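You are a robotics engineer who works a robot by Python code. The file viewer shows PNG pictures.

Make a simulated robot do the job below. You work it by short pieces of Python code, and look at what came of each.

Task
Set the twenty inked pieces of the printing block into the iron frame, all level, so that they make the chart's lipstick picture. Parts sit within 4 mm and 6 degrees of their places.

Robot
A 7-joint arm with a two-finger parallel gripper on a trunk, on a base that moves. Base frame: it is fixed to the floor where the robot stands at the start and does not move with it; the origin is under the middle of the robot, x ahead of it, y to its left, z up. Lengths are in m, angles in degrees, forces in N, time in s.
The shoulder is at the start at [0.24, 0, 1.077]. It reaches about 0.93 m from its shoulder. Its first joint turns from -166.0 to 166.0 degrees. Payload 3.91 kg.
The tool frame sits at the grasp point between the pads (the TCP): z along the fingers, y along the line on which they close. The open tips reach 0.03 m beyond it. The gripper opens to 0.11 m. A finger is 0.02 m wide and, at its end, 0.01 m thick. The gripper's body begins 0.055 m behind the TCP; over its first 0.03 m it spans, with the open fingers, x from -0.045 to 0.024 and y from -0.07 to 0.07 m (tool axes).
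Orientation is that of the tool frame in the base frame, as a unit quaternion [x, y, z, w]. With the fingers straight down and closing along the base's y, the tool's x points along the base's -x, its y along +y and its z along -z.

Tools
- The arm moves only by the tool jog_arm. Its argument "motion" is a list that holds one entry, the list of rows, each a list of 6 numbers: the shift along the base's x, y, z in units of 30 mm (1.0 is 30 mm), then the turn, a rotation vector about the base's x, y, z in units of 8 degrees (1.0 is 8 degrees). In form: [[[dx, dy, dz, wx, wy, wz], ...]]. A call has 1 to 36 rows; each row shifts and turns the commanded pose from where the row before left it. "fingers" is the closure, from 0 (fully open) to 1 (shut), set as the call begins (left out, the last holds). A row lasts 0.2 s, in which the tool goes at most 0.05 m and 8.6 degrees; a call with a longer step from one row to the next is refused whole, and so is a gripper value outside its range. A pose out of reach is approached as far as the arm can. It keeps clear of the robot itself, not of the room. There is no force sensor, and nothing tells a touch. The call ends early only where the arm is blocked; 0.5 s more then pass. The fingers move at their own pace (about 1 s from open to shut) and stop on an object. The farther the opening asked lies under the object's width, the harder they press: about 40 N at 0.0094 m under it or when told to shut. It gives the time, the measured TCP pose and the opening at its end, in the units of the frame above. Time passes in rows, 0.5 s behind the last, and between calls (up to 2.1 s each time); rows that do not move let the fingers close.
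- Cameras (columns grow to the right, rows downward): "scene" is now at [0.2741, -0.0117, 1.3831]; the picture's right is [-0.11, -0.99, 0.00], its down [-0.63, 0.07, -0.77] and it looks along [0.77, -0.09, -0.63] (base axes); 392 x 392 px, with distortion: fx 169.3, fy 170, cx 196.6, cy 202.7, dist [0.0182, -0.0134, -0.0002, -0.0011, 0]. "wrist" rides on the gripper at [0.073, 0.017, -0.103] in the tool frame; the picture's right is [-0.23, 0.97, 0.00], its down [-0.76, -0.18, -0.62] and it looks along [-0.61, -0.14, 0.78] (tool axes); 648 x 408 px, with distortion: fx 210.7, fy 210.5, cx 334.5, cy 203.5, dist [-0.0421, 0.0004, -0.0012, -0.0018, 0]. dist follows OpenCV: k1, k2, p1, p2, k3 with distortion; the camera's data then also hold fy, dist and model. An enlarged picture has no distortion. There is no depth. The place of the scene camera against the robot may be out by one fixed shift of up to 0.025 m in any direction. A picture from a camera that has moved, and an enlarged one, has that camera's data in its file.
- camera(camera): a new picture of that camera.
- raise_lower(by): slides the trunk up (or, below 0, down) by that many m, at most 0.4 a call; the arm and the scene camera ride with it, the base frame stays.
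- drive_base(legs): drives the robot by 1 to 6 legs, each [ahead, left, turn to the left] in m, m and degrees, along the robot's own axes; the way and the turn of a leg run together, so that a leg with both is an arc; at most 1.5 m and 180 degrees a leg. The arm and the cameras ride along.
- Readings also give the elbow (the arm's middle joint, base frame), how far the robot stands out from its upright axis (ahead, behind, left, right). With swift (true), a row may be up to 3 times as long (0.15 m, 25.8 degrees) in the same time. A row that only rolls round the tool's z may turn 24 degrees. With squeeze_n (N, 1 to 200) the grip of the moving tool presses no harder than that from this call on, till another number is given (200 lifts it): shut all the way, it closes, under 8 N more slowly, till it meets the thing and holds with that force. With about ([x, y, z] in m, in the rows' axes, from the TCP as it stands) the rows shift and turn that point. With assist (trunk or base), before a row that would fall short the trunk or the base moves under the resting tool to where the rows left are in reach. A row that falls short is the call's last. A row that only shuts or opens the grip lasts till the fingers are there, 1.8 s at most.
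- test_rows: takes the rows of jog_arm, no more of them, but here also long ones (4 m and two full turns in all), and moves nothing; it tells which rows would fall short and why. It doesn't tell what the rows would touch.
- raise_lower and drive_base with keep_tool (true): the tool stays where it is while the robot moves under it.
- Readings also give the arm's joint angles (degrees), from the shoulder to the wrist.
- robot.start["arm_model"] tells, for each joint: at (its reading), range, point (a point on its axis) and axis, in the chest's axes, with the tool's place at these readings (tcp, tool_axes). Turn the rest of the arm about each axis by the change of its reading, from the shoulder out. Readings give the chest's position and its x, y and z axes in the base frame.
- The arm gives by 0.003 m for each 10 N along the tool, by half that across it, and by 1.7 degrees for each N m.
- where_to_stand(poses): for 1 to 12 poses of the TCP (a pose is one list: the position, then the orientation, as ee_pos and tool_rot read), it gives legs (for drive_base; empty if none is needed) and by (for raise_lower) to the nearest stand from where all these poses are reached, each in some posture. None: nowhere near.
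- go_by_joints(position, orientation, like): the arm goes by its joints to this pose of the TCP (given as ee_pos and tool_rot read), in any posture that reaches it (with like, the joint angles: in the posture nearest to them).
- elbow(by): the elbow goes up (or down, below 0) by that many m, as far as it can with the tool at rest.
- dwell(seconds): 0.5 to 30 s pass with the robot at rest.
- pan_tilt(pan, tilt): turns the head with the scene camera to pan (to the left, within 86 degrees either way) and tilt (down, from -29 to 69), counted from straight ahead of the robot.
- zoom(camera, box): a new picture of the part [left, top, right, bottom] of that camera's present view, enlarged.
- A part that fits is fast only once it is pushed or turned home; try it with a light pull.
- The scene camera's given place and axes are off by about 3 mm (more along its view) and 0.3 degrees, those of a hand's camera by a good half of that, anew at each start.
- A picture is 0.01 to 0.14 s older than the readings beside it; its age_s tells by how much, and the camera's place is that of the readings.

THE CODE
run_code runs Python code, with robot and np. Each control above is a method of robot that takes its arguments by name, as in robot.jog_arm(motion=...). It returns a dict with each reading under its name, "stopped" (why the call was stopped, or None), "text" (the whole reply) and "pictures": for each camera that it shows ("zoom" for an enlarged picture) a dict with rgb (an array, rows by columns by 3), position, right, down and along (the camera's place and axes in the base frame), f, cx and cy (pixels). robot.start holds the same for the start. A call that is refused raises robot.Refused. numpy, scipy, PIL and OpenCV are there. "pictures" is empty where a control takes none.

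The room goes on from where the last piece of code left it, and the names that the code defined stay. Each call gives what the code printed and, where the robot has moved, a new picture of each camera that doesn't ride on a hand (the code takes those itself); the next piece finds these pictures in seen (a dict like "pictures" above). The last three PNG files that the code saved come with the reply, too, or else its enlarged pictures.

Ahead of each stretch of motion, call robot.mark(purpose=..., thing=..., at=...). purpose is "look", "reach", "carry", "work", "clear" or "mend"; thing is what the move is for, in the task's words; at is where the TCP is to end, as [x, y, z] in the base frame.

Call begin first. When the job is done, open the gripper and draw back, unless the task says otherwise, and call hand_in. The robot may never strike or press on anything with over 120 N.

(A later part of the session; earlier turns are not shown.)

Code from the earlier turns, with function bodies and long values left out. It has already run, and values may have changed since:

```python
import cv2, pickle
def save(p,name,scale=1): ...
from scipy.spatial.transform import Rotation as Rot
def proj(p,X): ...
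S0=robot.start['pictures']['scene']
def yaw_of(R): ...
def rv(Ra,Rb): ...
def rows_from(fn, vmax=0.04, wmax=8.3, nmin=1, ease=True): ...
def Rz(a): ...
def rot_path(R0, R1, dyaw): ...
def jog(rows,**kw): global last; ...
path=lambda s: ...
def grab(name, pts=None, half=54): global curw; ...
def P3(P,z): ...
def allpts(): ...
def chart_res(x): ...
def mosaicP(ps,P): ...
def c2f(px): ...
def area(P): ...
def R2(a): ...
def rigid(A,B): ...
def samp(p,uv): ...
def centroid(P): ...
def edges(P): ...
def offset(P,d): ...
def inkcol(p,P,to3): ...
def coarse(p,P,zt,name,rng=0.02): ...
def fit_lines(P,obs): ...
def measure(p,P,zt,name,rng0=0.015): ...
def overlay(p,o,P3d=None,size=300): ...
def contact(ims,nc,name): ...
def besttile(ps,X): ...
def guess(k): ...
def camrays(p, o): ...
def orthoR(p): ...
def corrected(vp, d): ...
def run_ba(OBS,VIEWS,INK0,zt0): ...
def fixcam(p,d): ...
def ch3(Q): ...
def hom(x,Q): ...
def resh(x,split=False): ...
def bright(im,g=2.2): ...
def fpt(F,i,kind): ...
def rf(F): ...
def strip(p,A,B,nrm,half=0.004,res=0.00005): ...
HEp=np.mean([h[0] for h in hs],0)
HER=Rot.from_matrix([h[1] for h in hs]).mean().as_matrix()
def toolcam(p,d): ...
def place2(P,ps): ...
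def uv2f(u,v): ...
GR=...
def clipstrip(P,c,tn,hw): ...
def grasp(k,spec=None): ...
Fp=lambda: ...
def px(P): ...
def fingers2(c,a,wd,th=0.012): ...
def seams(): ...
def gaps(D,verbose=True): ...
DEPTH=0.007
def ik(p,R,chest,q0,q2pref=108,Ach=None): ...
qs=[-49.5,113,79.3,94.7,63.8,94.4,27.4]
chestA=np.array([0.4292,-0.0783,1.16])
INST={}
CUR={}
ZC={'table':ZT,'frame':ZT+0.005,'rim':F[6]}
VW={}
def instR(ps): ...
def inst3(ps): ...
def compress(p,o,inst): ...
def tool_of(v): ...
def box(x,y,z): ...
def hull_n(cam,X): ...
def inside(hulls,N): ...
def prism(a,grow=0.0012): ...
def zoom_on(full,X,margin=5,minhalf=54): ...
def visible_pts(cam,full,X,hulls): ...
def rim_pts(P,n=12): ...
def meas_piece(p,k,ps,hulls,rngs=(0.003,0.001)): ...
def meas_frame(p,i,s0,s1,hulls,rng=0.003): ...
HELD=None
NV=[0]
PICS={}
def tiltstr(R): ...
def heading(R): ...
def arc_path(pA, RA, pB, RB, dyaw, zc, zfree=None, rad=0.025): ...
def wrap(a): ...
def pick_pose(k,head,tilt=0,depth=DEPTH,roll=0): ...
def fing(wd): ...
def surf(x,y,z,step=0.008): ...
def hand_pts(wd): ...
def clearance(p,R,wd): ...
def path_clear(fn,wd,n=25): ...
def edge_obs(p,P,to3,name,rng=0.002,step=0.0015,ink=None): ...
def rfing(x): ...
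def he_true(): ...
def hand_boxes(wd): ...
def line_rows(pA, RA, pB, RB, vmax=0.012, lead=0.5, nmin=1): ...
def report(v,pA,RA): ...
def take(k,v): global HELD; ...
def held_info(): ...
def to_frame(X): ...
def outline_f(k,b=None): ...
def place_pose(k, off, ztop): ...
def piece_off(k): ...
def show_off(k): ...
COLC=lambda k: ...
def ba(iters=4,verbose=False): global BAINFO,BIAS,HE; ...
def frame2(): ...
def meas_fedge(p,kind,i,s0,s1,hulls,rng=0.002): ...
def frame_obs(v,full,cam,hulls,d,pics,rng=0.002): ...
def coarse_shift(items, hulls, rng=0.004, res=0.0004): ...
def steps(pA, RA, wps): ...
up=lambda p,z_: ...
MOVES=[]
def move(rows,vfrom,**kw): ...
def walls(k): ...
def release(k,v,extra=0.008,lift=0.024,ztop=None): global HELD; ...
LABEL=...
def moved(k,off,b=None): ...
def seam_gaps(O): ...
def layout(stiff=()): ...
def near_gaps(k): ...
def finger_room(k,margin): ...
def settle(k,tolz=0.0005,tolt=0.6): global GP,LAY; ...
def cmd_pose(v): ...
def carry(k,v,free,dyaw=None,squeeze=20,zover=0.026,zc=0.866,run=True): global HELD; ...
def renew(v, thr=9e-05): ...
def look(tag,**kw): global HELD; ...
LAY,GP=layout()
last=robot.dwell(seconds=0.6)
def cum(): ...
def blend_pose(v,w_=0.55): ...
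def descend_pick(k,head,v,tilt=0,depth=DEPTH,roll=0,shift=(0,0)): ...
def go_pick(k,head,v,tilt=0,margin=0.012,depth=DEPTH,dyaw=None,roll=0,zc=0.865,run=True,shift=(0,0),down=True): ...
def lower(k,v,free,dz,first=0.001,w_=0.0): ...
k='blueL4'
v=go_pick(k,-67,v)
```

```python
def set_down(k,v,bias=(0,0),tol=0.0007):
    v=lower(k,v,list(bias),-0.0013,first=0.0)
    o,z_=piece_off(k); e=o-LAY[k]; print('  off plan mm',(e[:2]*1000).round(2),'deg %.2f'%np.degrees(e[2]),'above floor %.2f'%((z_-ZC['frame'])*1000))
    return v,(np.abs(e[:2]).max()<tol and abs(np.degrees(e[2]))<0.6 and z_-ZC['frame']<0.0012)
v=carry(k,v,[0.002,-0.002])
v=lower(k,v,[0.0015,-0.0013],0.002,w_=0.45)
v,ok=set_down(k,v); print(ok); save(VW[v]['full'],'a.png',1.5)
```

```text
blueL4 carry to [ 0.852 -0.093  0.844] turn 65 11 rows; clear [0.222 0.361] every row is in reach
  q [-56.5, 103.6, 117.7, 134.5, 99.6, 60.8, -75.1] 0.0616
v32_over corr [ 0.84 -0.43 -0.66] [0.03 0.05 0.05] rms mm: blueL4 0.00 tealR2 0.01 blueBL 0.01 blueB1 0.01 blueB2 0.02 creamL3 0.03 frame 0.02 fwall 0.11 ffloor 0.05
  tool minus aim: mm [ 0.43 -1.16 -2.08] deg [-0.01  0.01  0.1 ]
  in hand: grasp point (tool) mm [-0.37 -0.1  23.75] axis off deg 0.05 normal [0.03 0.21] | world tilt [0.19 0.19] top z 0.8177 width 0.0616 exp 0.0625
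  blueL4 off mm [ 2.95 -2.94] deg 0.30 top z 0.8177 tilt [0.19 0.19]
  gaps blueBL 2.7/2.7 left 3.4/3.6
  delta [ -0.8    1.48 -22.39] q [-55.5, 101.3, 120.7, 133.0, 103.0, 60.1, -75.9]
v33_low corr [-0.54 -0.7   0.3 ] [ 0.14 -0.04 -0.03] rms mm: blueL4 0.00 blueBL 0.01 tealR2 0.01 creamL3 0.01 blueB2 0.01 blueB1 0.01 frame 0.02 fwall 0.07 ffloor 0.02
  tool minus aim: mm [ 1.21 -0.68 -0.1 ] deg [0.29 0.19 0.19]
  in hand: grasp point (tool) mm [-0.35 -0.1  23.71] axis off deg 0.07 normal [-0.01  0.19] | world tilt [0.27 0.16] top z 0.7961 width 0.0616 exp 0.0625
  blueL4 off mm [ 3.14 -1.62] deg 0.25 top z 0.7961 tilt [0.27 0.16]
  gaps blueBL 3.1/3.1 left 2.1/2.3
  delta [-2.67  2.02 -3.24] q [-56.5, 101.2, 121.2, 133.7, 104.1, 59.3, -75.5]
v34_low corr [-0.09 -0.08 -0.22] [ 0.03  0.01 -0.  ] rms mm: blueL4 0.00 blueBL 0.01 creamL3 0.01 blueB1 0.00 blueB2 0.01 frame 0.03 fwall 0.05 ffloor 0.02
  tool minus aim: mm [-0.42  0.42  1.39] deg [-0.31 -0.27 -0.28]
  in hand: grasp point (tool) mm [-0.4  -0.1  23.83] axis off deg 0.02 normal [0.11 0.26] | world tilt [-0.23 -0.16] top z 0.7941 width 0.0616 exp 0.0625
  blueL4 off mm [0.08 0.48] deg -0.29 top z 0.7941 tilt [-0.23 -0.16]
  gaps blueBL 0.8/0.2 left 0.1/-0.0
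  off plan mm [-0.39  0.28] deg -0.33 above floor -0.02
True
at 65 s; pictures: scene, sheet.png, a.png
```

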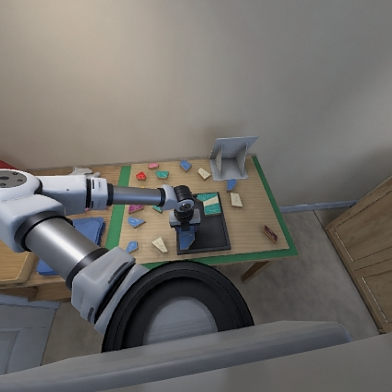

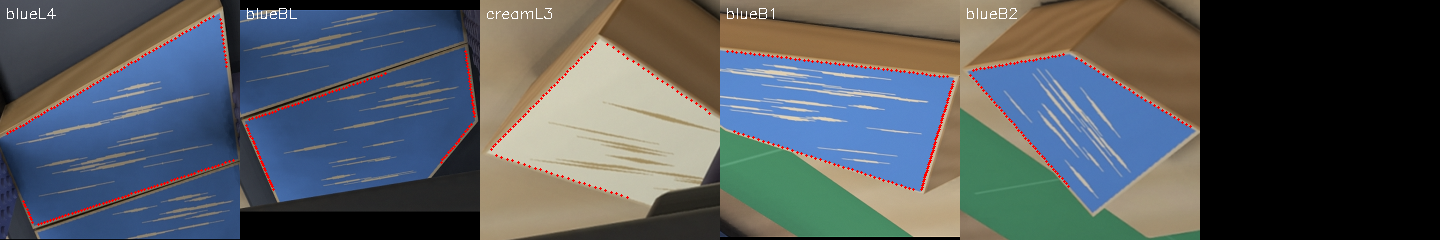

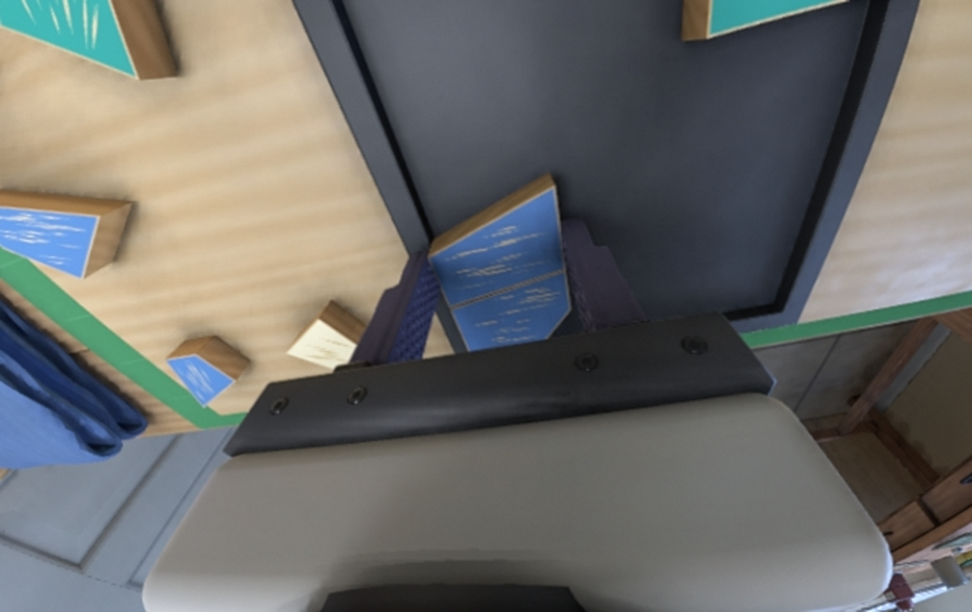

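```python
def lower(k,v,free,dz,first=0.001,w_=0.0,wr=0.5):
    tp=blend_pose(v,w_)[0] if w_ else tool_of(v)[0]; tR=blend_pose(v,wr)[1]
    pB,RB=place_pose(k,LAY[k]+np.r_[free,0],ZC['frame']+dz); H_=tp[2]-pB[2]
    zs=[tp[2]-min(first,H_/3)]+([tp[2]-0.3*H_,tp[2]-0.7*H_] if H_>0.012 else [tp[2]-0.55*H_] if H_>0.004 else [])+[pB[2]]
    o=move(steps(tp,tR,[(up(pB,z_),RB) for z_ in zs]),v); print('  delta',((pB-tp)*1000).round(2),'q',o['joint angles'])
    if dz<=0: MOVES[-1]['contact']=True
    v=look('low'); report(v,pB,RB); held_info(); show_off(k); print('  gaps',near_gaps(k))
    return v
v=release(k,v); assert settle(k)
k='creamL3'; v=go_pick(k,-63,v); save(VW[v]['full'],'a.png',1.5)
print(LAY[k]*[1000,1000,57.3],[(a,b,round(float(g),2)) for a,b,g in GP if k in(a,b)])
```

```text
v35_left corr [ 0.09  0.34 -0.7 ] [0.06 0.02 0.01] rms mm: blueL4 0.01 blueBL 0.02 blueB1 0.01 blueB2 0.02 creamL3 0.04 tealL2 0.02 frame 0.04 fwall 0.08 ffloor 0.09
  blueL4 off mm [0.25 0.39] deg -0.22 top z 0.7939 tilt [0.19 0.33]
  level blueL4 dz -0.29 mm, tilt 0.33
  gaps blueBL 0.9/0.6 left 0.2/0.1
creamL3 pick [0.8   0.013 0.811] turn -61 9 rows; clear [0.24  0.365] [0.352 0.465] finger room (np.float64(0.0729), 'blueB2') every row is in reach
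  q [-77.9, 105.5, 122.2, 139.8, 104.9, 57.4, 1.7]
v36_hover corr [-0.71  0.1  -0.62] [-0.08 -0.02  0.02] rms mm: creamL3 0.02 blueBL 0.01 blueL4 0.01 purple 0.05 tealL2 0.03 blueB1 0.03 yellow 0.02 frame 0.06
  tool minus aim: mm [ 2.33  0.46 -1.81] deg [-0.3  -0.   -0.02]
v37_down corr [-0.19  0.77  0.84] [ 0.09 -0.05  0.03] rms mm: creamL3 0.01 blueBL 0.02 blueL4 0.01 purple 0.03 tealL2 0.03 blueB1 0.04 yellow 0.02 frame 0.07
  tool minus aim: mm [ 1.07 -0.17 -0.38] deg [ 0.21 -0.08  0.07]
  in hand: grasp point (tool) mm [-0.56  0.93 22.61] axis off deg -0.07 normal [-0.15 -0.17] | world tilt [-0.  0.] top z 0.7881 width 0.0846 exp 0.0722
[ 0.2286  0.3369 -0.0955] [('creamL3', 'tealL2', 0.75), ('creamL3', 'tealL2', 0.63), ('creamL3', 'pink', 1.39), ('creamL3', 'pink', 1.21), ('blueL4', 'creamL3', 0.8), ('blueL4', 'creamL3', 0.75), ('creamL3', 'left', 0.29), ('creamL3', 'left', 0.32)]
at 70 s; pictures: scene, sheet.png, a.png
```

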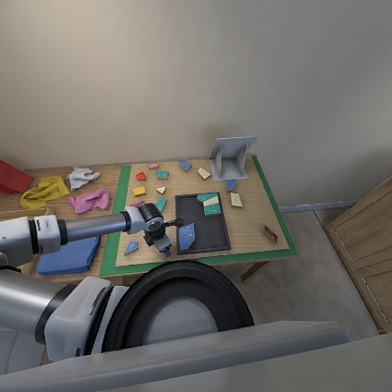

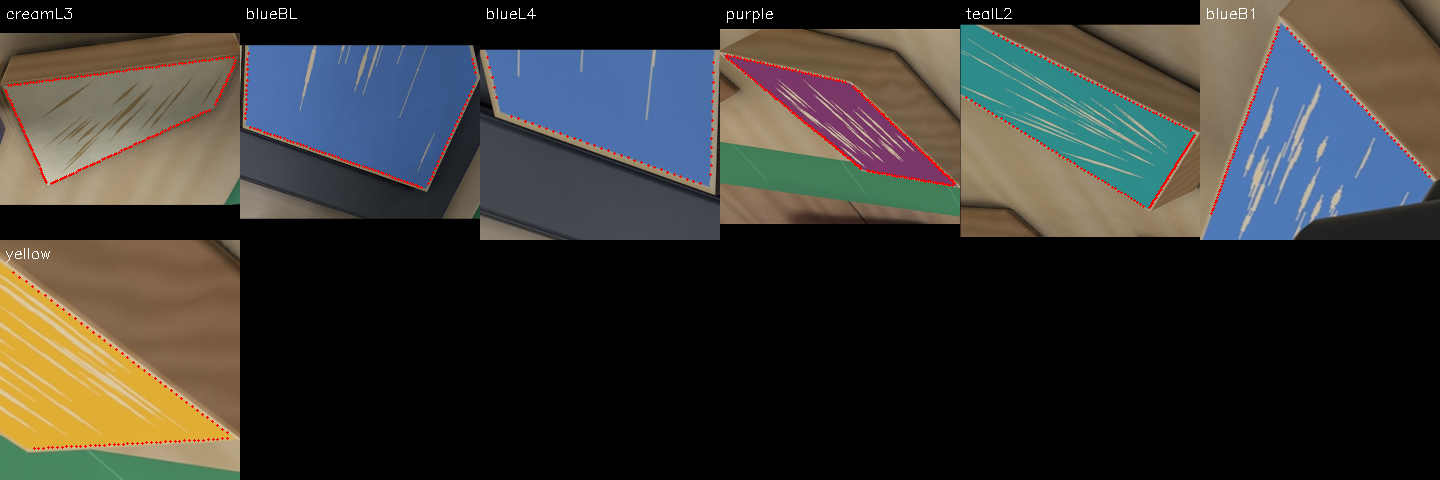

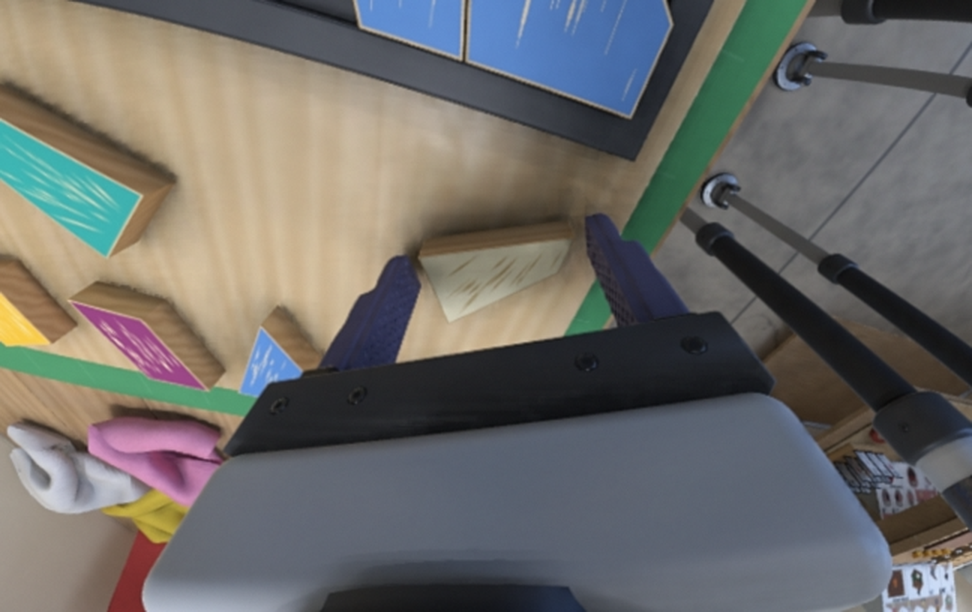

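```python
v=carry(k,v,[0.0015,-0.0015])
assert np.abs(np.degrees(INST[CUR[k]]['pose'][4:6])).max()<2
v=lower(k,v,[0.0010,-0.0012],0.002,w_=0.45)
v,ok=set_down(k,v); print(ok); save(VW[v]['full'],'a.png',1.5)
```

```text
creamL3 carry to [ 0.894 -0.098  0.843] turn 61 10 rows; clear [0.196 0.319] every row is in reach
  q [-55.4, 97.8, 113.1, 127.4, 98.3, 67.2, -69.9] 0.0715
v38_over corr [-0.1   0.69 -1.21] [ 0.05 -0.04 -0.01] rms mm: creamL3 0.02 tealR2 0.03 tealL2 0.02 blueL4 0.02 blueB1 0.02 blueBL 0.02 purple 0.02 blueB2 0.01 frame 0.05 fwall 0.11 ffloor 0.04
  tool minus aim: mm [-0.04 -1.82  0.59] deg [ 0.19 -0.3  -0.24]
  in hand: grasp point (tool) mm [-0.14 -0.06 22.66] axis off deg -0.06 normal [ 0.08 -0.07] | world tilt [ 0.3  -0.07] top z 0.8207 width 0.0715 exp 0.0722
  creamL3 off mm [ 2.31 -2.93] deg -0.32 top z 0.8207 tilt [ 0.3  -0.07]
  gaps blueL4 1.9/1.6 left 3.7/3.5
  delta [ -1.04   1.46 -24.27] q [-55.3, 95.6, 116.1, 126.2, 101.4, 65.6, -70.2]
v39_low corr [-0.01 -0.09  0.16] [-0.01  0.01  0.07] rms mm: creamL3 0.01 tealR2 0.02 tealL2 0.01 blueL4 0.02 blueB1 0.00 frame 0.03 fwall 0.07 ffloor 0.04
  tool minus aim: mm [0.01 1.27 0.59] deg [-0.17 -0.03  0.28]
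  in hand: grasp point (tool) mm [-0.13 -0.11 22.72] axis off deg -0.03 normal [-0.03 -0.14] | world tilt [-0.24 -0.14] top z 0.7966 width 0.0715 exp 0.0722
  creamL3 off mm [1.18 0.35] deg 0.22 top z 0.7966 tilt [-0.24 -0.14]
  gaps blueL4 1.5/1.8 left 0.2/0.5
  delta [-0.93 -0.12 -3.84] q [-54.9, 95.4, 116.5, 126.1, 101.7, 65.7, -70.2]
v40_low corr [-0.07 -0.28 -0.9 ] [0.06 0.05 0.06] rms mm: creamL3 0.01 tealR2 0.02 tealL2 0.02 blueL4 0.02 blueB1 0.03 frame 0.03 fwall 0.07 ffloor 0.04
  tool minus aim: mm [-0.25 -0.3   1.13] deg [ 0.06 -0.01 -0.01]
  in hand: grasp point (tool) mm [-0.17 -0.11 22.78] axis off deg -0.05 normal [ 0.01 -0.09] | world tilt [0.11 0.03] top z 0.7939 width 0.0715 exp 0.0721
  creamL3 off mm [-0.05  0.07] deg -0.12 top z 0.7939 tilt [0.11 0.03]
  gaps blueL4 0.4/0.3 left 0.6/0.6
  off plan mm [-0.28 -0.27] deg -0.03 above floor -0.21
True
at 75 s; pictures: scene, sheet.png, a.png
```

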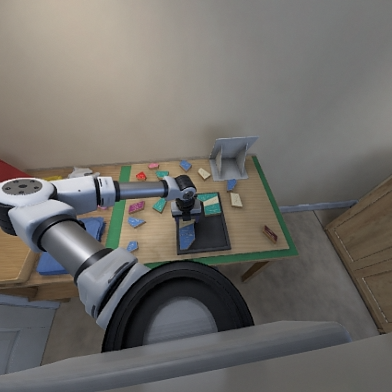

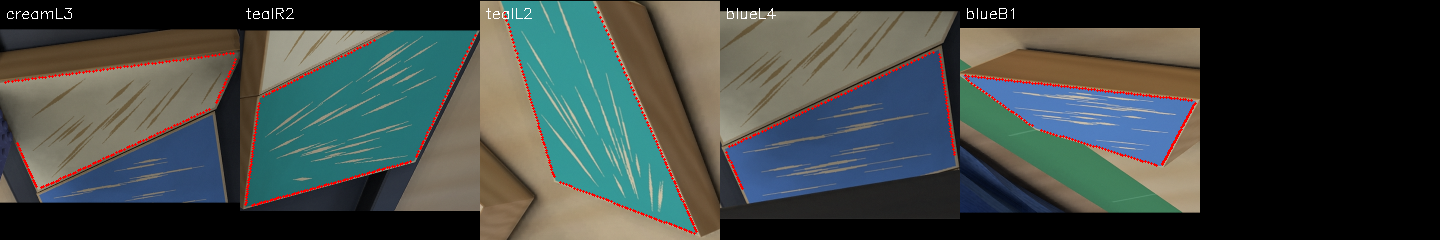

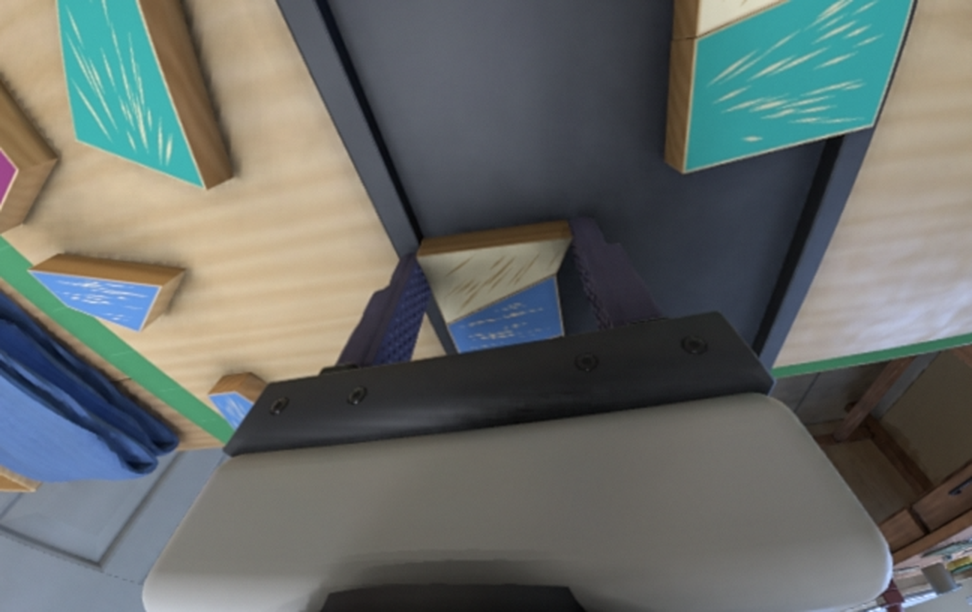

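```python
v=release(k,v); assert settle(k)
k='creamR3'
for head,tilts in ((-56,(20,25,30,35)),(124,(-10,-15))):
    for tl in tilts:
        pT,RT,wd=pick_pose(k,head,tl,0.008)
        q1=ik(pT,RT,chestA,qs,95)[0]
        print(head,tl,[np.round(clearance(pT+[0,0,dz],RT,wd+0.012),3).tolist() for dz in (0,0.022,0.045)],q1.round())
for kk,head,tilts in (('blueR4',-39,(10,15,20)),('tealTL',-16,(0,8,12)),('blueBR',-83,(0,5))):
    for tl in tilts:
        pT,RT,wd=pick_pose(kk,head,tl,0.008)
        print(kk,head,tl,[np.round(clearance(pT+[0,0,dz],RT,wd+0.012),3).tolist() for dz in (0,0.022,0.045)],ik(pT,RT,chestA,qs,95)[0].round(),finger_room(kk,0.012))
```

```text
v41_left corr [-0.27 -1.29 -0.28] [0.04 0.02 0.1 ] rms mm: creamL3 0.01 blueL4 0.02 tealR2 0.01 tealL2 0.02 blueB1 0.02 blueBL 0.04 purple 0.02 blueB2 0.01 frame 0.03 fwall 0.08 ffloor 0.05
  creamL3 off mm [ 0.07 -0.03] deg -0.22 top z 0.7941 tilt [ 0.24 -0.21]
  level creamL3 dz 0.01 mm, tilt 0.24
  gaps blueL4 0.5/0.4 left 0.7/0.7
-56 20 [[0.001, 0.092], [0.001, 0.092], [0.001, 0.092]] [-23.  95. 123.  72.  66.  41.  18.]
-56 25 [[0.003, 0.092], [0.002, 0.092], [0.001, 0.092]] [-26.  95. 124.  75.  65.  35.  19.]
-56 30 [[0.017, 0.092], [0.012, 0.092], [0.012, 0.092]] [-28.  95. 125.  77.  63.  29.  22.]
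-56 35 [[0.031, 0.092], [0.026, 0.092], [0.025, 0.092]] [-30.  95. 126.  79.  58.  23.  27.]
124 -10 [[0.015, 0.092], [0.016, 0.092], [0.012, 0.092]] [ -16.   95.  125.   64.   65.   52. -162.]
124 -15 [[0.03, 0.092], [0.027, 0.092], [0.021, 0.092]] [ -20.   95.  124.   68.   66.   47. -163.]
blueR4 -39 10 [[0.083, 0.007], [0.089, 0.007], [0.089, 0.007]] [-11.  93. 140.  39.  41.  54.  26.] (np.float64(0.0347), 'creamR3')
blueR4 -39 15 [[0.086, 0.019], [0.092, 0.019], [0.093, 0.019]] [-16.  94. 135.  48.  46.  48.  23.] (np.float64(0.0347), 'creamR3')
blueR4 -39 20 [[0.089, 0.031], [0.094, 0.031], [0.095, 0.031]] [-20.  94. 132.  54.  50.  41.  21.] (np.float64(0.0347), 'creamR3')
tealTL -16 0 [[0.208, 0.017], [0.21, 0.017], [0.21, 0.017]] [-22.  94. 137.  44.  50.  63.   6.] (np.float64(0.0223), 'pink')
tealTL -16 8 [[0.21, 0.037], [0.213, 0.037], [0.213, 0.037]] [-31.  95. 128.  57.  63.  54.  -2.] (np.float64(0.0223), 'pink')
tealTL -16 12 [[0.21, 0.048], [0.213, 0.048], [0.214, 0.048]] [-34.  95. 126.  62.  68.  50.  -5.] (np.float64(0.0223), 'pink')
blueBR -83 0 [[0.021, 0.184], [0.023, 0.184], [0.03, 0.184]] [ -7.  95. 120.  74.  75.  63.  21.] (np.float64(0.0033), 'creamL1')
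blueBR -83 5 [[0.023, 0.185], [0.026, 0.185], [0.03, 0.185]] [-10.  95. 120.  77.  75.  58.  21.] (np.float64(0.0033), 'creamL1')
at 77 s; pictures: scene, sheet.png
```

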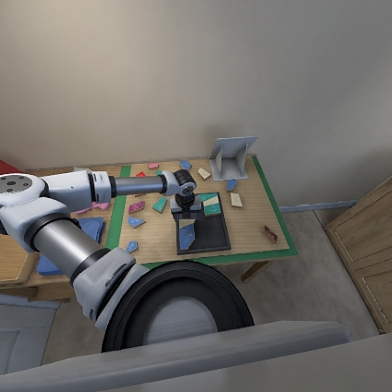

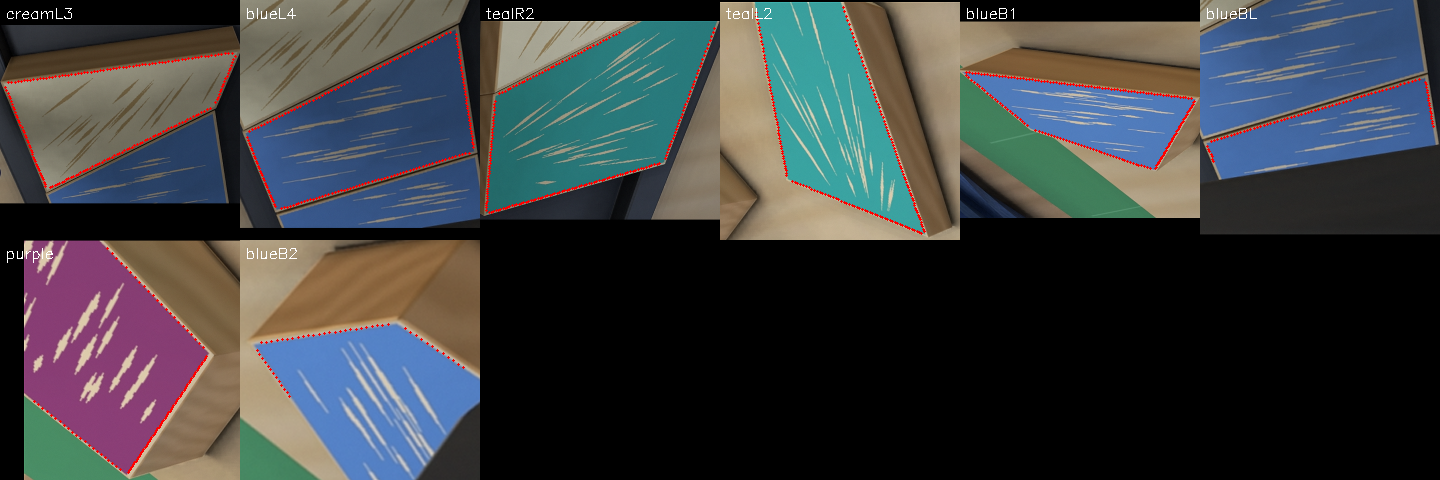

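```python
import os
fl=sorted(os.listdir('.')); print(len(fl),[f for f in fl if 'scene' in f][:12])
cambox=box((-.03,.03),(-.015,.015),(-.03,0.002))@HER.T+HEp
def draw_model(p,tp,tR,s=3):
    im=cv2.resize(p['rgb'],None,fx=s,fy=s,interpolation=cv2.INTER_CUBIC)
    u=((proj(p,cambox@tR.T+tp)+.5)*s).astype(int)
    for i in range(8):
        for j in range(i):
            if bin(i^j).count('1')==1: cv2.line(im,tuple(map(int,u[i])),tuple(map(int,u[j])),(255,0,0),1)
    return im
sc=robot.camera(camera='scene')['pictures']['scene']; tp,tR=tool_of(v); u=proj(sc,tp+tR@[0.04,0,-0.08])[0]
zz=fixcam(robot.zoom(camera='scene',box=[int(u[0]-33),int(u[1]-33),int(u[0]+33),int(u[1]+33)])['pictures']['zoom'],VW['s1']['d'])
save(draw_model(zz,tp,tR,2),'a.png')
im=draw_model(fixcam(S0,VW['s1']['d']),np.array(robot.start['ee_pos'])-[0,0,0.0025],Rot.from_quat(robot.start['tool_rot']).as_matrix(),8); save(im[900:2000,:1000],'b.png')
```

```text
29 []
at 77 s; pictures: a.png, b.png
```

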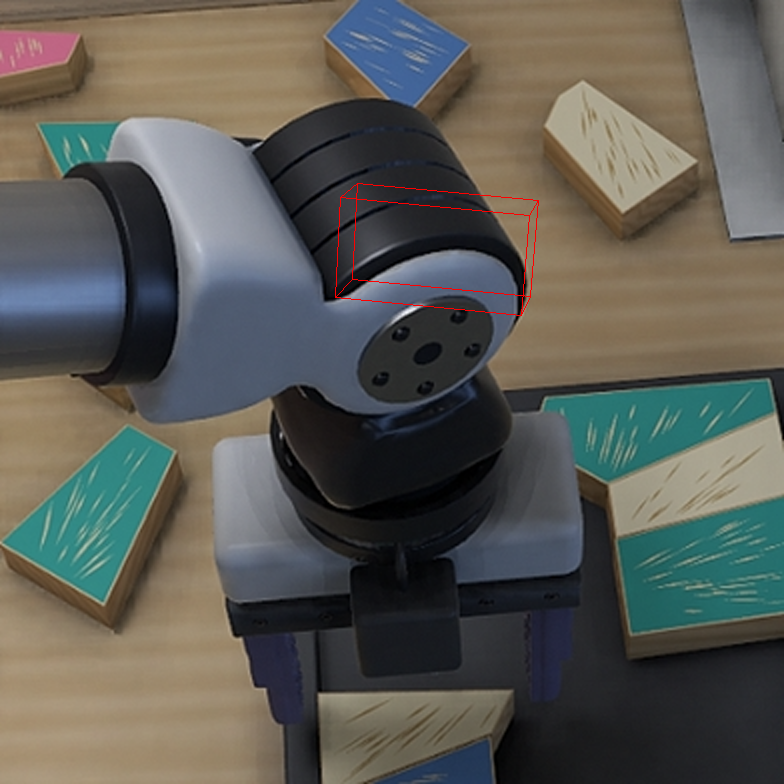

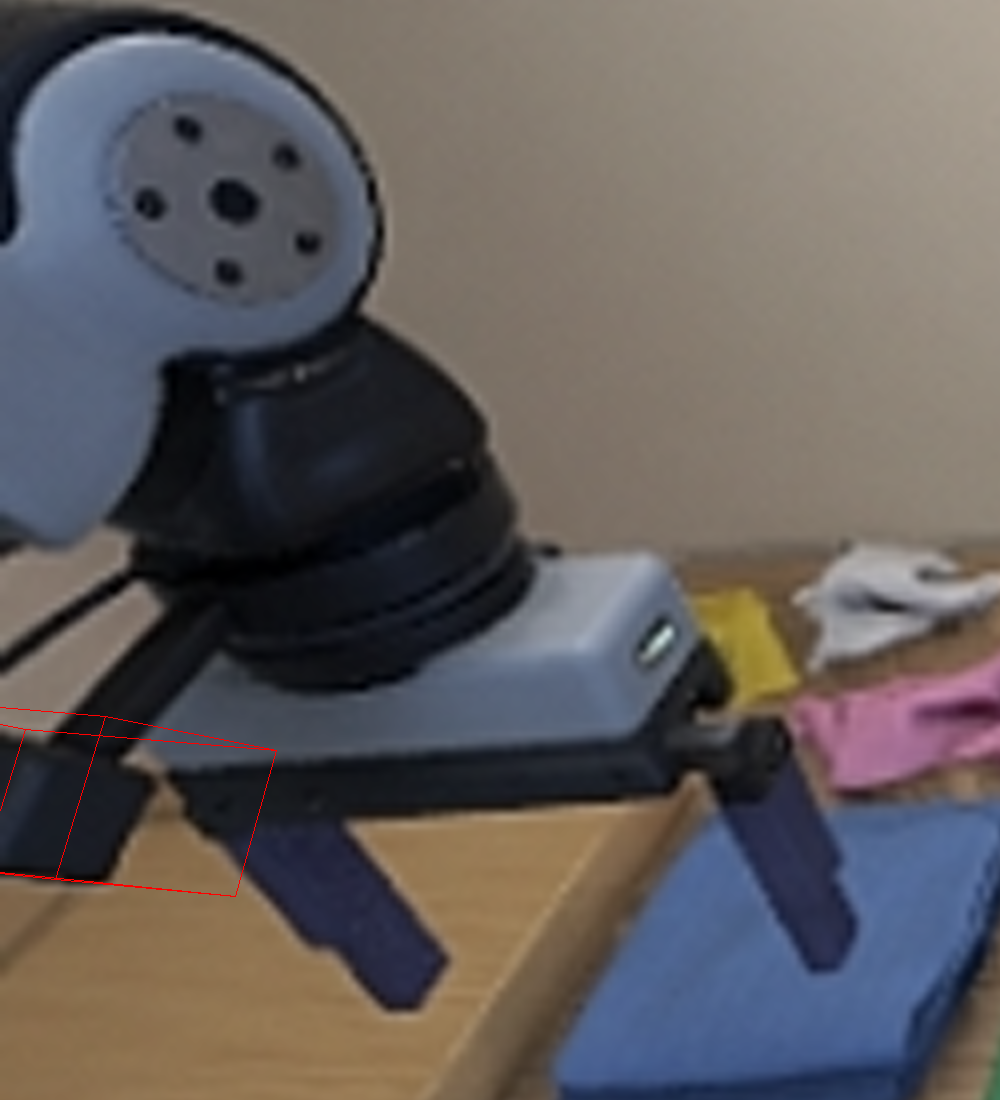

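```python
GR['creamR3']=('m u',(190,124))
v=go_pick(k,-56,v,tilt=32,depth=0.007,down=False); save(VW[v]['full'],'a.png',1.5)
sc=robot.camera(camera='scene')['pictures']['scene']; tp,tR=tool_of(v); u=proj(sc,tp+tR@[0.04,0,-0.08])[0]
zz=fixcam(robot.zoom(camera='scene',box=[int(u[0]-33),int(u[1]-33),int(u[0]+33),int(u[1]+33)])['pictures']['zoom'],VW['s1']['d'])
save(draw_model(zz,tp,tR,2),'b.png')
```

```text
creamR3 pick [ 1.167 -0.208  0.81 ] turn -54 11 rows; clear [0.013 0.091] [0.02  0.091] finger room (np.float64(0.0347), 'blueR4') every row is in reach
  q [-35.7, 81.4, 103.0, 79.8, 88.4, 44.5, 14.5]
v42_hover corr [-1.1   1.91 -0.75] [ 0.01  0.02 -0.07] rms mm: creamR3 0.04 blueBR 0.01 creamL1 0.02 blueR4 0.01 frame 0.07
  tool minus aim: mm [-2.14 -2.43  0.22] deg [-0.07 -0.02 -0.19]
at 79 s; pictures: scene, sheet.png, a.png, b.png
```

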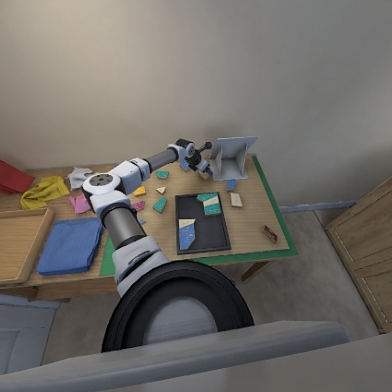

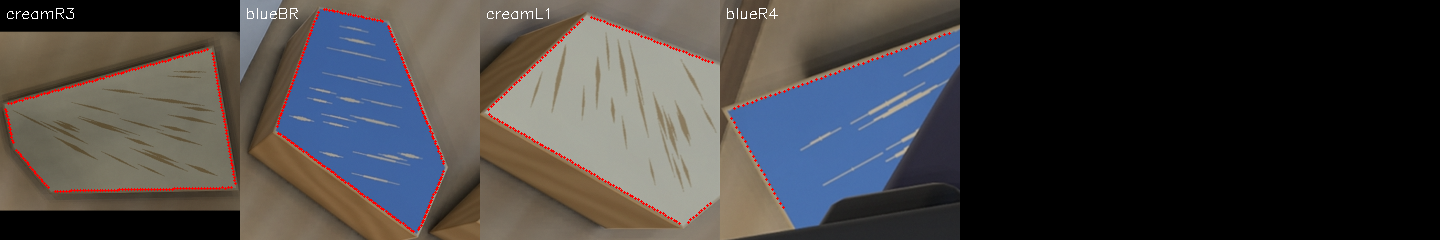

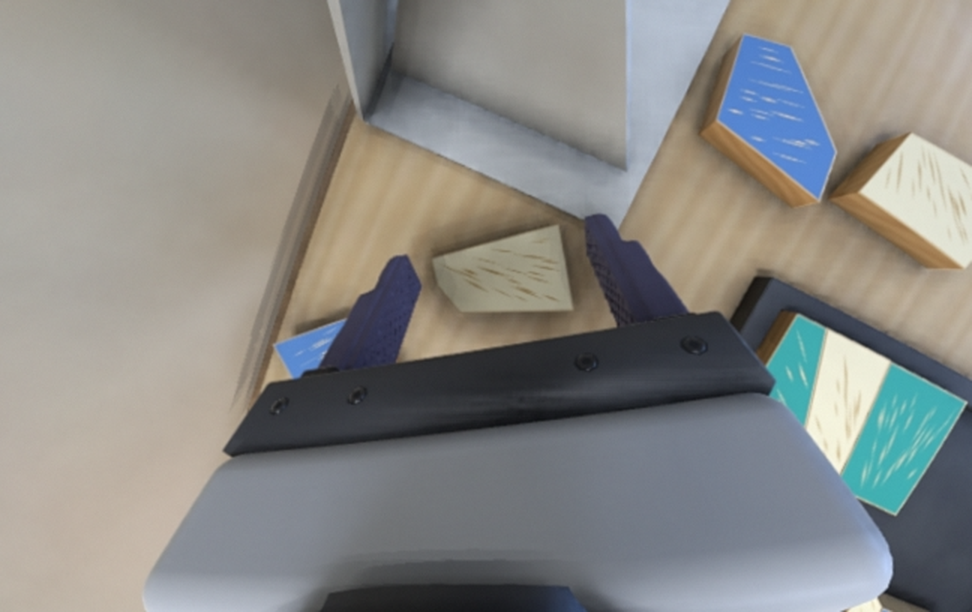

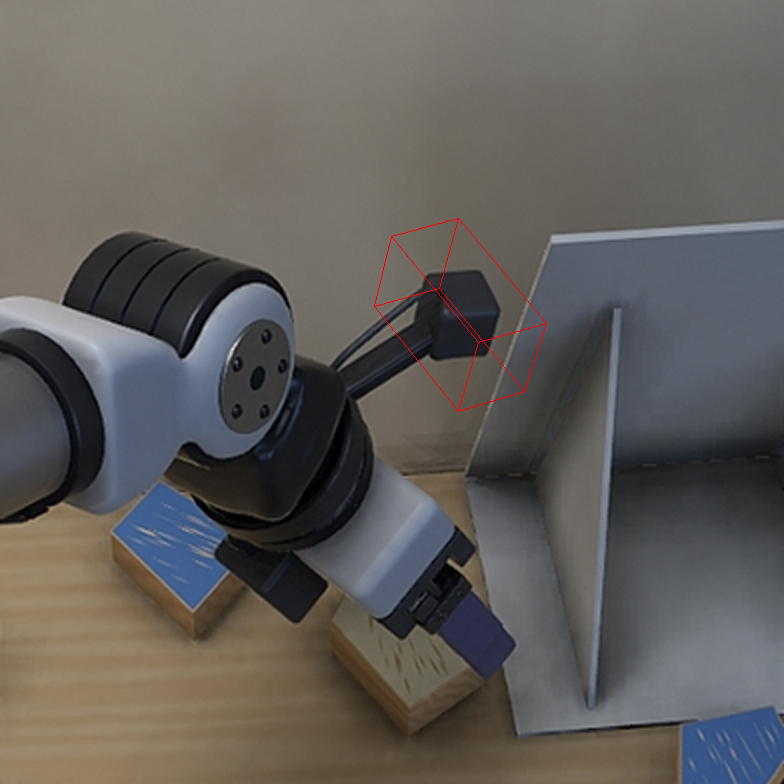

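```python
def hand_pts(wd):
    Ps=[surf((-.01,.01),(s*wd/2,s*(wd/2+0.015)),(-0.07,0.031)) for s in(1,-1)]+[surf((-.024,.024),(-.057,.057),(-.105,-.055)),surf((-.045,-.024),(-.02,.02),(-.11,-.055))]
    Ps.append(surf((-.016,.016),(-.015,.015),(-.027,0.002))@HER.T+HEp); Ps.append(surf((0.03,0.085),(-.005,.03),(-.14,-.11)))
    a=np.linspace(0,2*np.pi,36,endpoint=False)
    for z_ in np.arange(-0.25,-0.10,0.01): r_=0.045 if z_>-0.16 else 0.056; Ps.append(np.c_[r_*np.cos(a),r_*np.sin(a),np.full(36,z_)])
    return np.vstack(Ps)
def tip_depth(v,k):
    tp,tR=tool_of(v); Z=[(tp+tR@[sx*0.01,sy*last['gripper_width']/2,0.03])[2] for sx in(1,-1) for sy in(1,-1)]
    ps=INST[CUR[k]]['pose']; zt=inst3(ps)(grasp(k)[0][None])[0,2]
    return ((zt-np.array(Z))*1000).round(1)
v=descend_pick(k,-56,v,tilt=32,depth=0.007); print('tip corners below top',tip_depth(v,k))
print(LAY[k]*[1000,1000,57.3],[(a,b,round(float(g),2)) for a,b,g in GP if k in(a,b)])
carry(k,v,[-0.0015,0.0015],run=False); save(PICS[v][0][1],'b.png',2)
```

```text
v43_down corr [-0.74  1.69 -0.02] [ 0.03 -0.05 -0.03] rms mm: creamR3 0.02 blueBR 0.02 blueR4 0.01 creamL1 0.02 frame 0.15
  tool minus aim: mm [ 0.33  0.76 -0.6 ] deg [ 0.03 -0.1  -0.06]
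  in hand: grasp point (tool) mm [ 1.72  0.73 25.87] axis off deg 0.12 normal [30.4 -0.1] | world tilt [0.01 0.  ] top z 0.7881 width 0.0845 exp 0.0724
tip corners below top [-0.8 -1.   9.8  9.6]
[ 1.4771 -0.3882 -0.0555] [('creamR3', 'tealR2', 0.56), ('creamR3', 'tealR2', 0.8), ('creamR3', 'pink', 1.16), ('creamR3', 'pink', 1.16), ('creamR3', 'yellow', 1.28), ('creamR3', 'yellow', 1.28), ('blueR4', 'creamR3', 0.76), ('blueR4', 'creamR3', 0.83), ('creamR3', 'right', 0.12), ('creamR3', 'right', 0.09)]
creamR3 carry to [ 0.886 -0.213  0.841] turn 54 12 rows; clear [0.013 0.095] every row is in reach
at 80 s; pictures: scene, sheet.png, b.png
```

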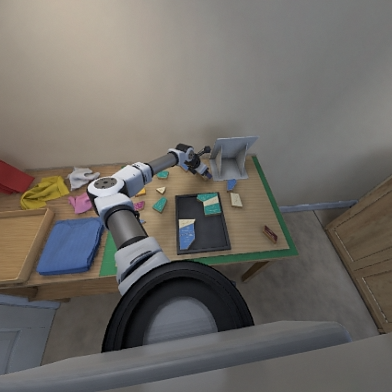

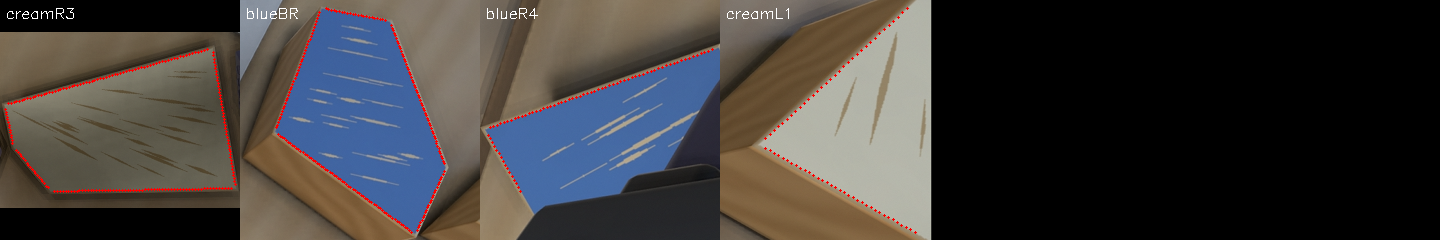

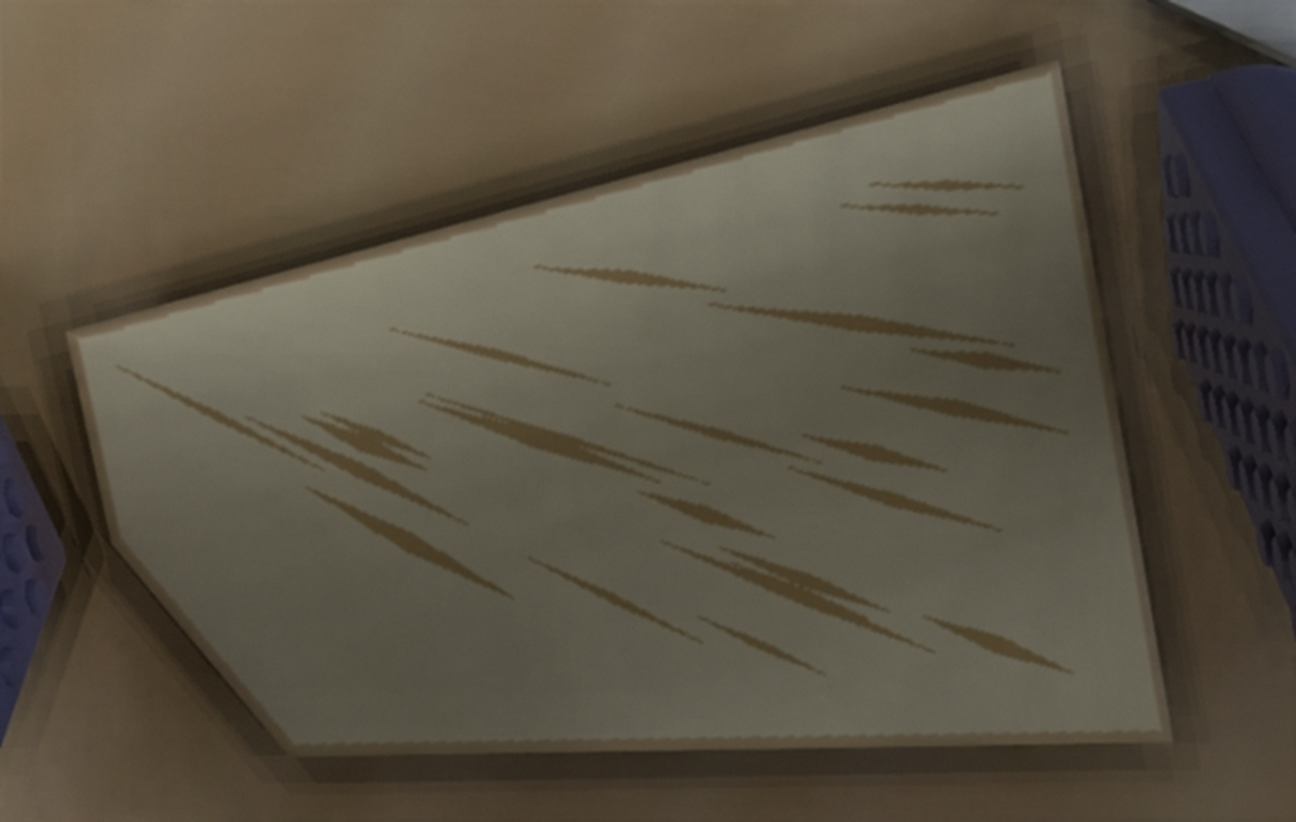

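```python
def carry(k,v,free,dyaw=None,squeeze=20,zover=0.026,zc=0.866,run=True,bow=None):
    global HELD
    _,Rh,th=HELD; c,a,wd=grasp(k); g=Rh@np.r_[c,0]+th; th=th-np.array([0,g[1]+0.0001,0]); HELD=(k,Rh,th)
    tp,tR=cmd_pose(v); off=LAY[k]+np.r_[free,0]
    pB,RB=place_pose(k,off,ZC['frame']+zover); dy=wrap(heading(RB)-heading(tR))
    if dyaw is not None: dy+=360*round((dyaw-dy)/360)
    f0=arc_path(tp,tR,pB,RB,dy,zc,zfree=tp[2]+0.034)
    def fn(s):
        p,R=f0(s)
        if bow is not None: p=p+np.r_[bow,0]*np.interp(s,[0,0.02,0.1,0.35,0.7],[0,0,0.6,1,0])
        return p,R
    rows=rows_from(fn,vmax=0.03)
    cl=path_clear(fn,wd,41); pE=place_pose(k,LAY[k],ZC['frame'])[0]
    tr=rows+[[0,0,-zover/0.03,0,0,0]]
    if len(tr)>36: tr=rows_from(fn,vmax=0.08,wmax=20)+tr[-1:]
    t=robot.test_rows(motion=[tr])['text']
    print(k,'carry to',pB.round(3),'turn %.0f'%dy,len(rows),'rows; clear',cl,t)
    if not run: return
    assert t=='every row is in reach' and cl.min()>0.008
    robot.mark(purpose='carry', thing=LABEL[k], at=pE.tolist())
    o=move([[0]*6]+rows,v,fingers=1.0,squeeze_n=squeeze); print('  q',o['joint angles'],o['gripper_width'])
    assert abs(o['gripper_width']-wd)<0.004
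    v=look('over'); report(v,pB,RB); held_info(); show_off(k); print('  gaps',near_gaps(k))
    assert np.abs(np.degrees(INST[CUR[k]]['pose'][4:6])).max()<2.5
    return v
v=carry(k,v,[-0.0015,0.0015],bow=[-0.008,0.02]); save(VW[v]['full'],'a.png',1.5)
```

```text
creamR3 carry to [ 0.886 -0.213  0.841] turn 54 12 rows; clear [0.02  0.095] every row is in reach
  q [-45.9, 75.4, 113.7, 139.1, 149.3, 89.2, -96.1] 0.0714
v44_over corr [-1.62 -0.14  0.58] [-0.07 -0.13 -0.09] rms mm: creamR3 0.04 creamR1 0.02 tealTR 0.04 tealR2 0.01 creamL1 0.02 creamL3 0.02 tealL2 0.04 maroon 0.04 creamT 0.05 frame 0.08 fwall 0.06 ffloor 0.40
  tool minus aim: mm [ 1.79 -1.26 -0.06] deg [-0.2  -0.11 -0.15]
  in hand: grasp point (tool) mm [ 1.82  0.04 26.47] axis off deg 0.32 normal [30.62 -0.63] | world tilt [-0.72  0.17] top z 0.8197 width 0.0714 exp 0.0724
  creamR3 off mm [ 2.25 -0.3 ] deg -0.31 top z 0.8197 tilt [-0.72  0.17]
  gaps tealR2 -0.4/0.1 right 0.1/0.3
at 84 s; pictures: scene, sheet.png, a.png
```

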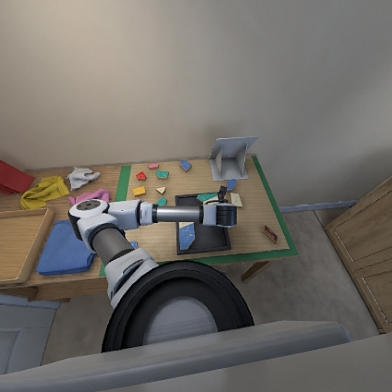

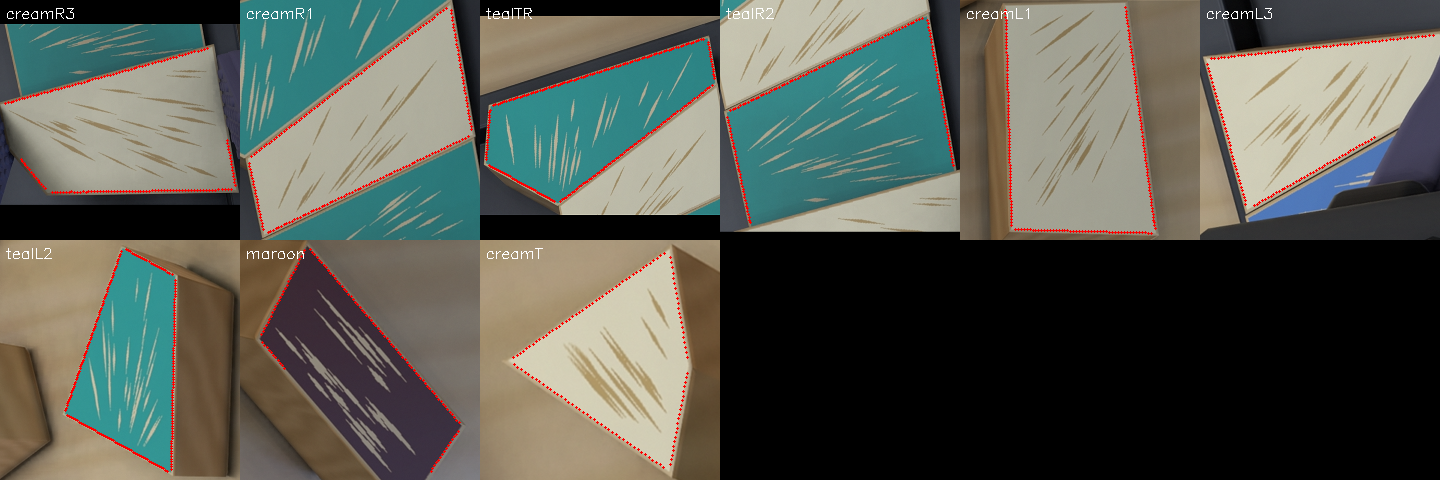

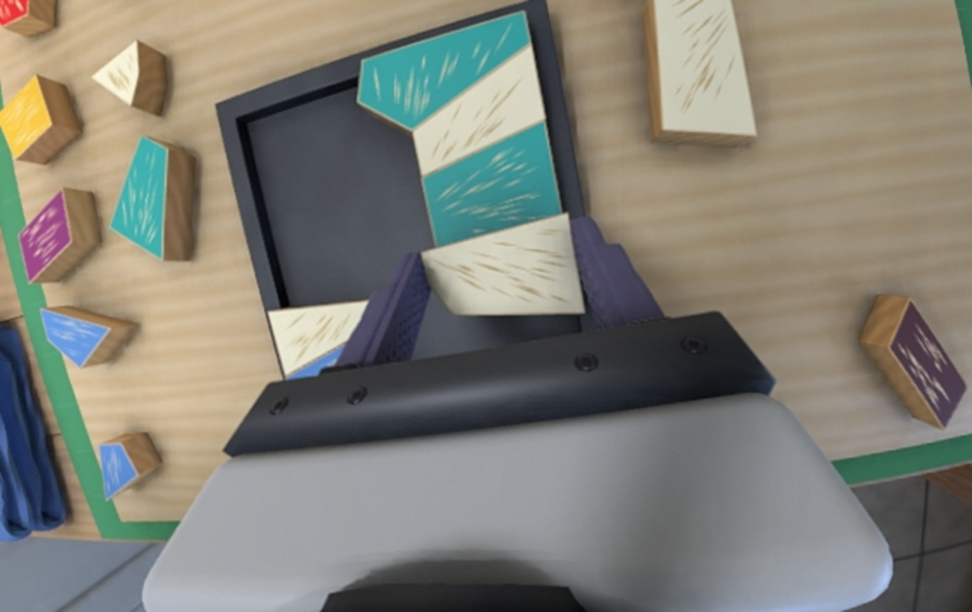

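```python
v=lower(k,v,[-0.0013,0.0013],0.002,w_=0.45)
v,ok=set_down(k,v); print(ok,tip_depth(v,k)); save(VW[v]['full'],'a.png',1.5)
```

```text
delta [ -1.41   0.48 -23.58] q [-45.3, 74.4, 117.9, 137.5, 153.2, 88.5, -98.1]
v45_low corr [-1.24 -0.65 -0.07] [-0.05  0.01  0.08] rms mm: creamR3 0.03 tealR2 0.01 creamR1 0.01 creamL3 0.02 tealTR 0.03 creamL1 0.01 tealL2 0.04 blueB2 0.04 maroon 0.01 frame 0.07 fwall 0.04 ffloor 0.35
  tool minus aim: mm [-1.96  0.76  0.59] deg [-0.04 -0.09  0.37]
  in hand: grasp point (tool) mm [ 1.9   0.02 26.18] axis off deg 0.43 normal [30.22 -0.84] | world tilt [-0.26 -0.55] top z 0.7970 width 0.0714 exp 0.0724
  creamR3 off mm [-1.85  1.67] deg 0.31 top z 0.7970 tilt [-0.26 -0.55]
  gaps tealR2 4.0/3.8 right 2.3/2.0
  delta [ 3.48 -2.22 -4.05] q [-44.9, 74.3, 117.6, 136.4, 152.5, 87.6, -97.3]
v46_low corr [-2.08 -0.14 -1.65] [ 0.    0.04 -0.04] rms mm: creamR3 0.03 creamR1 0.01 tealR2 0.07 tealTR 0.02 creamL3 0.02 creamL1 0.01 tealL2 0.04 maroon 0.01 blueB2 0.03 frame 0.05 fwall 0.04 ffloor 0.31
  tool minus aim: mm [ 0.63 -0.05  1.18] deg [-0.32 -0.08 -0.08]
  in hand: grasp point (tool) mm [ 1.94  0.01 26.06] axis off deg 0.41 normal [29.84 -0.77] | world tilt [-0.26 -0.53] top z 0.7941 width 0.0714 exp 0.0724
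  creamR3 off mm [ 2.09 -0.53] deg -0.13 top z 0.7941 tilt [-0.26 -0.53]
  gaps tealR2 -0.1/0.2 right -0.0/-0.0
  off plan mm [ 0.62 -0.15] deg -0.07 above floor -0.06
True [-0.6 -1.2 10.   9.3]
at 86 s; pictures: scene, sheet.png, a.png
```

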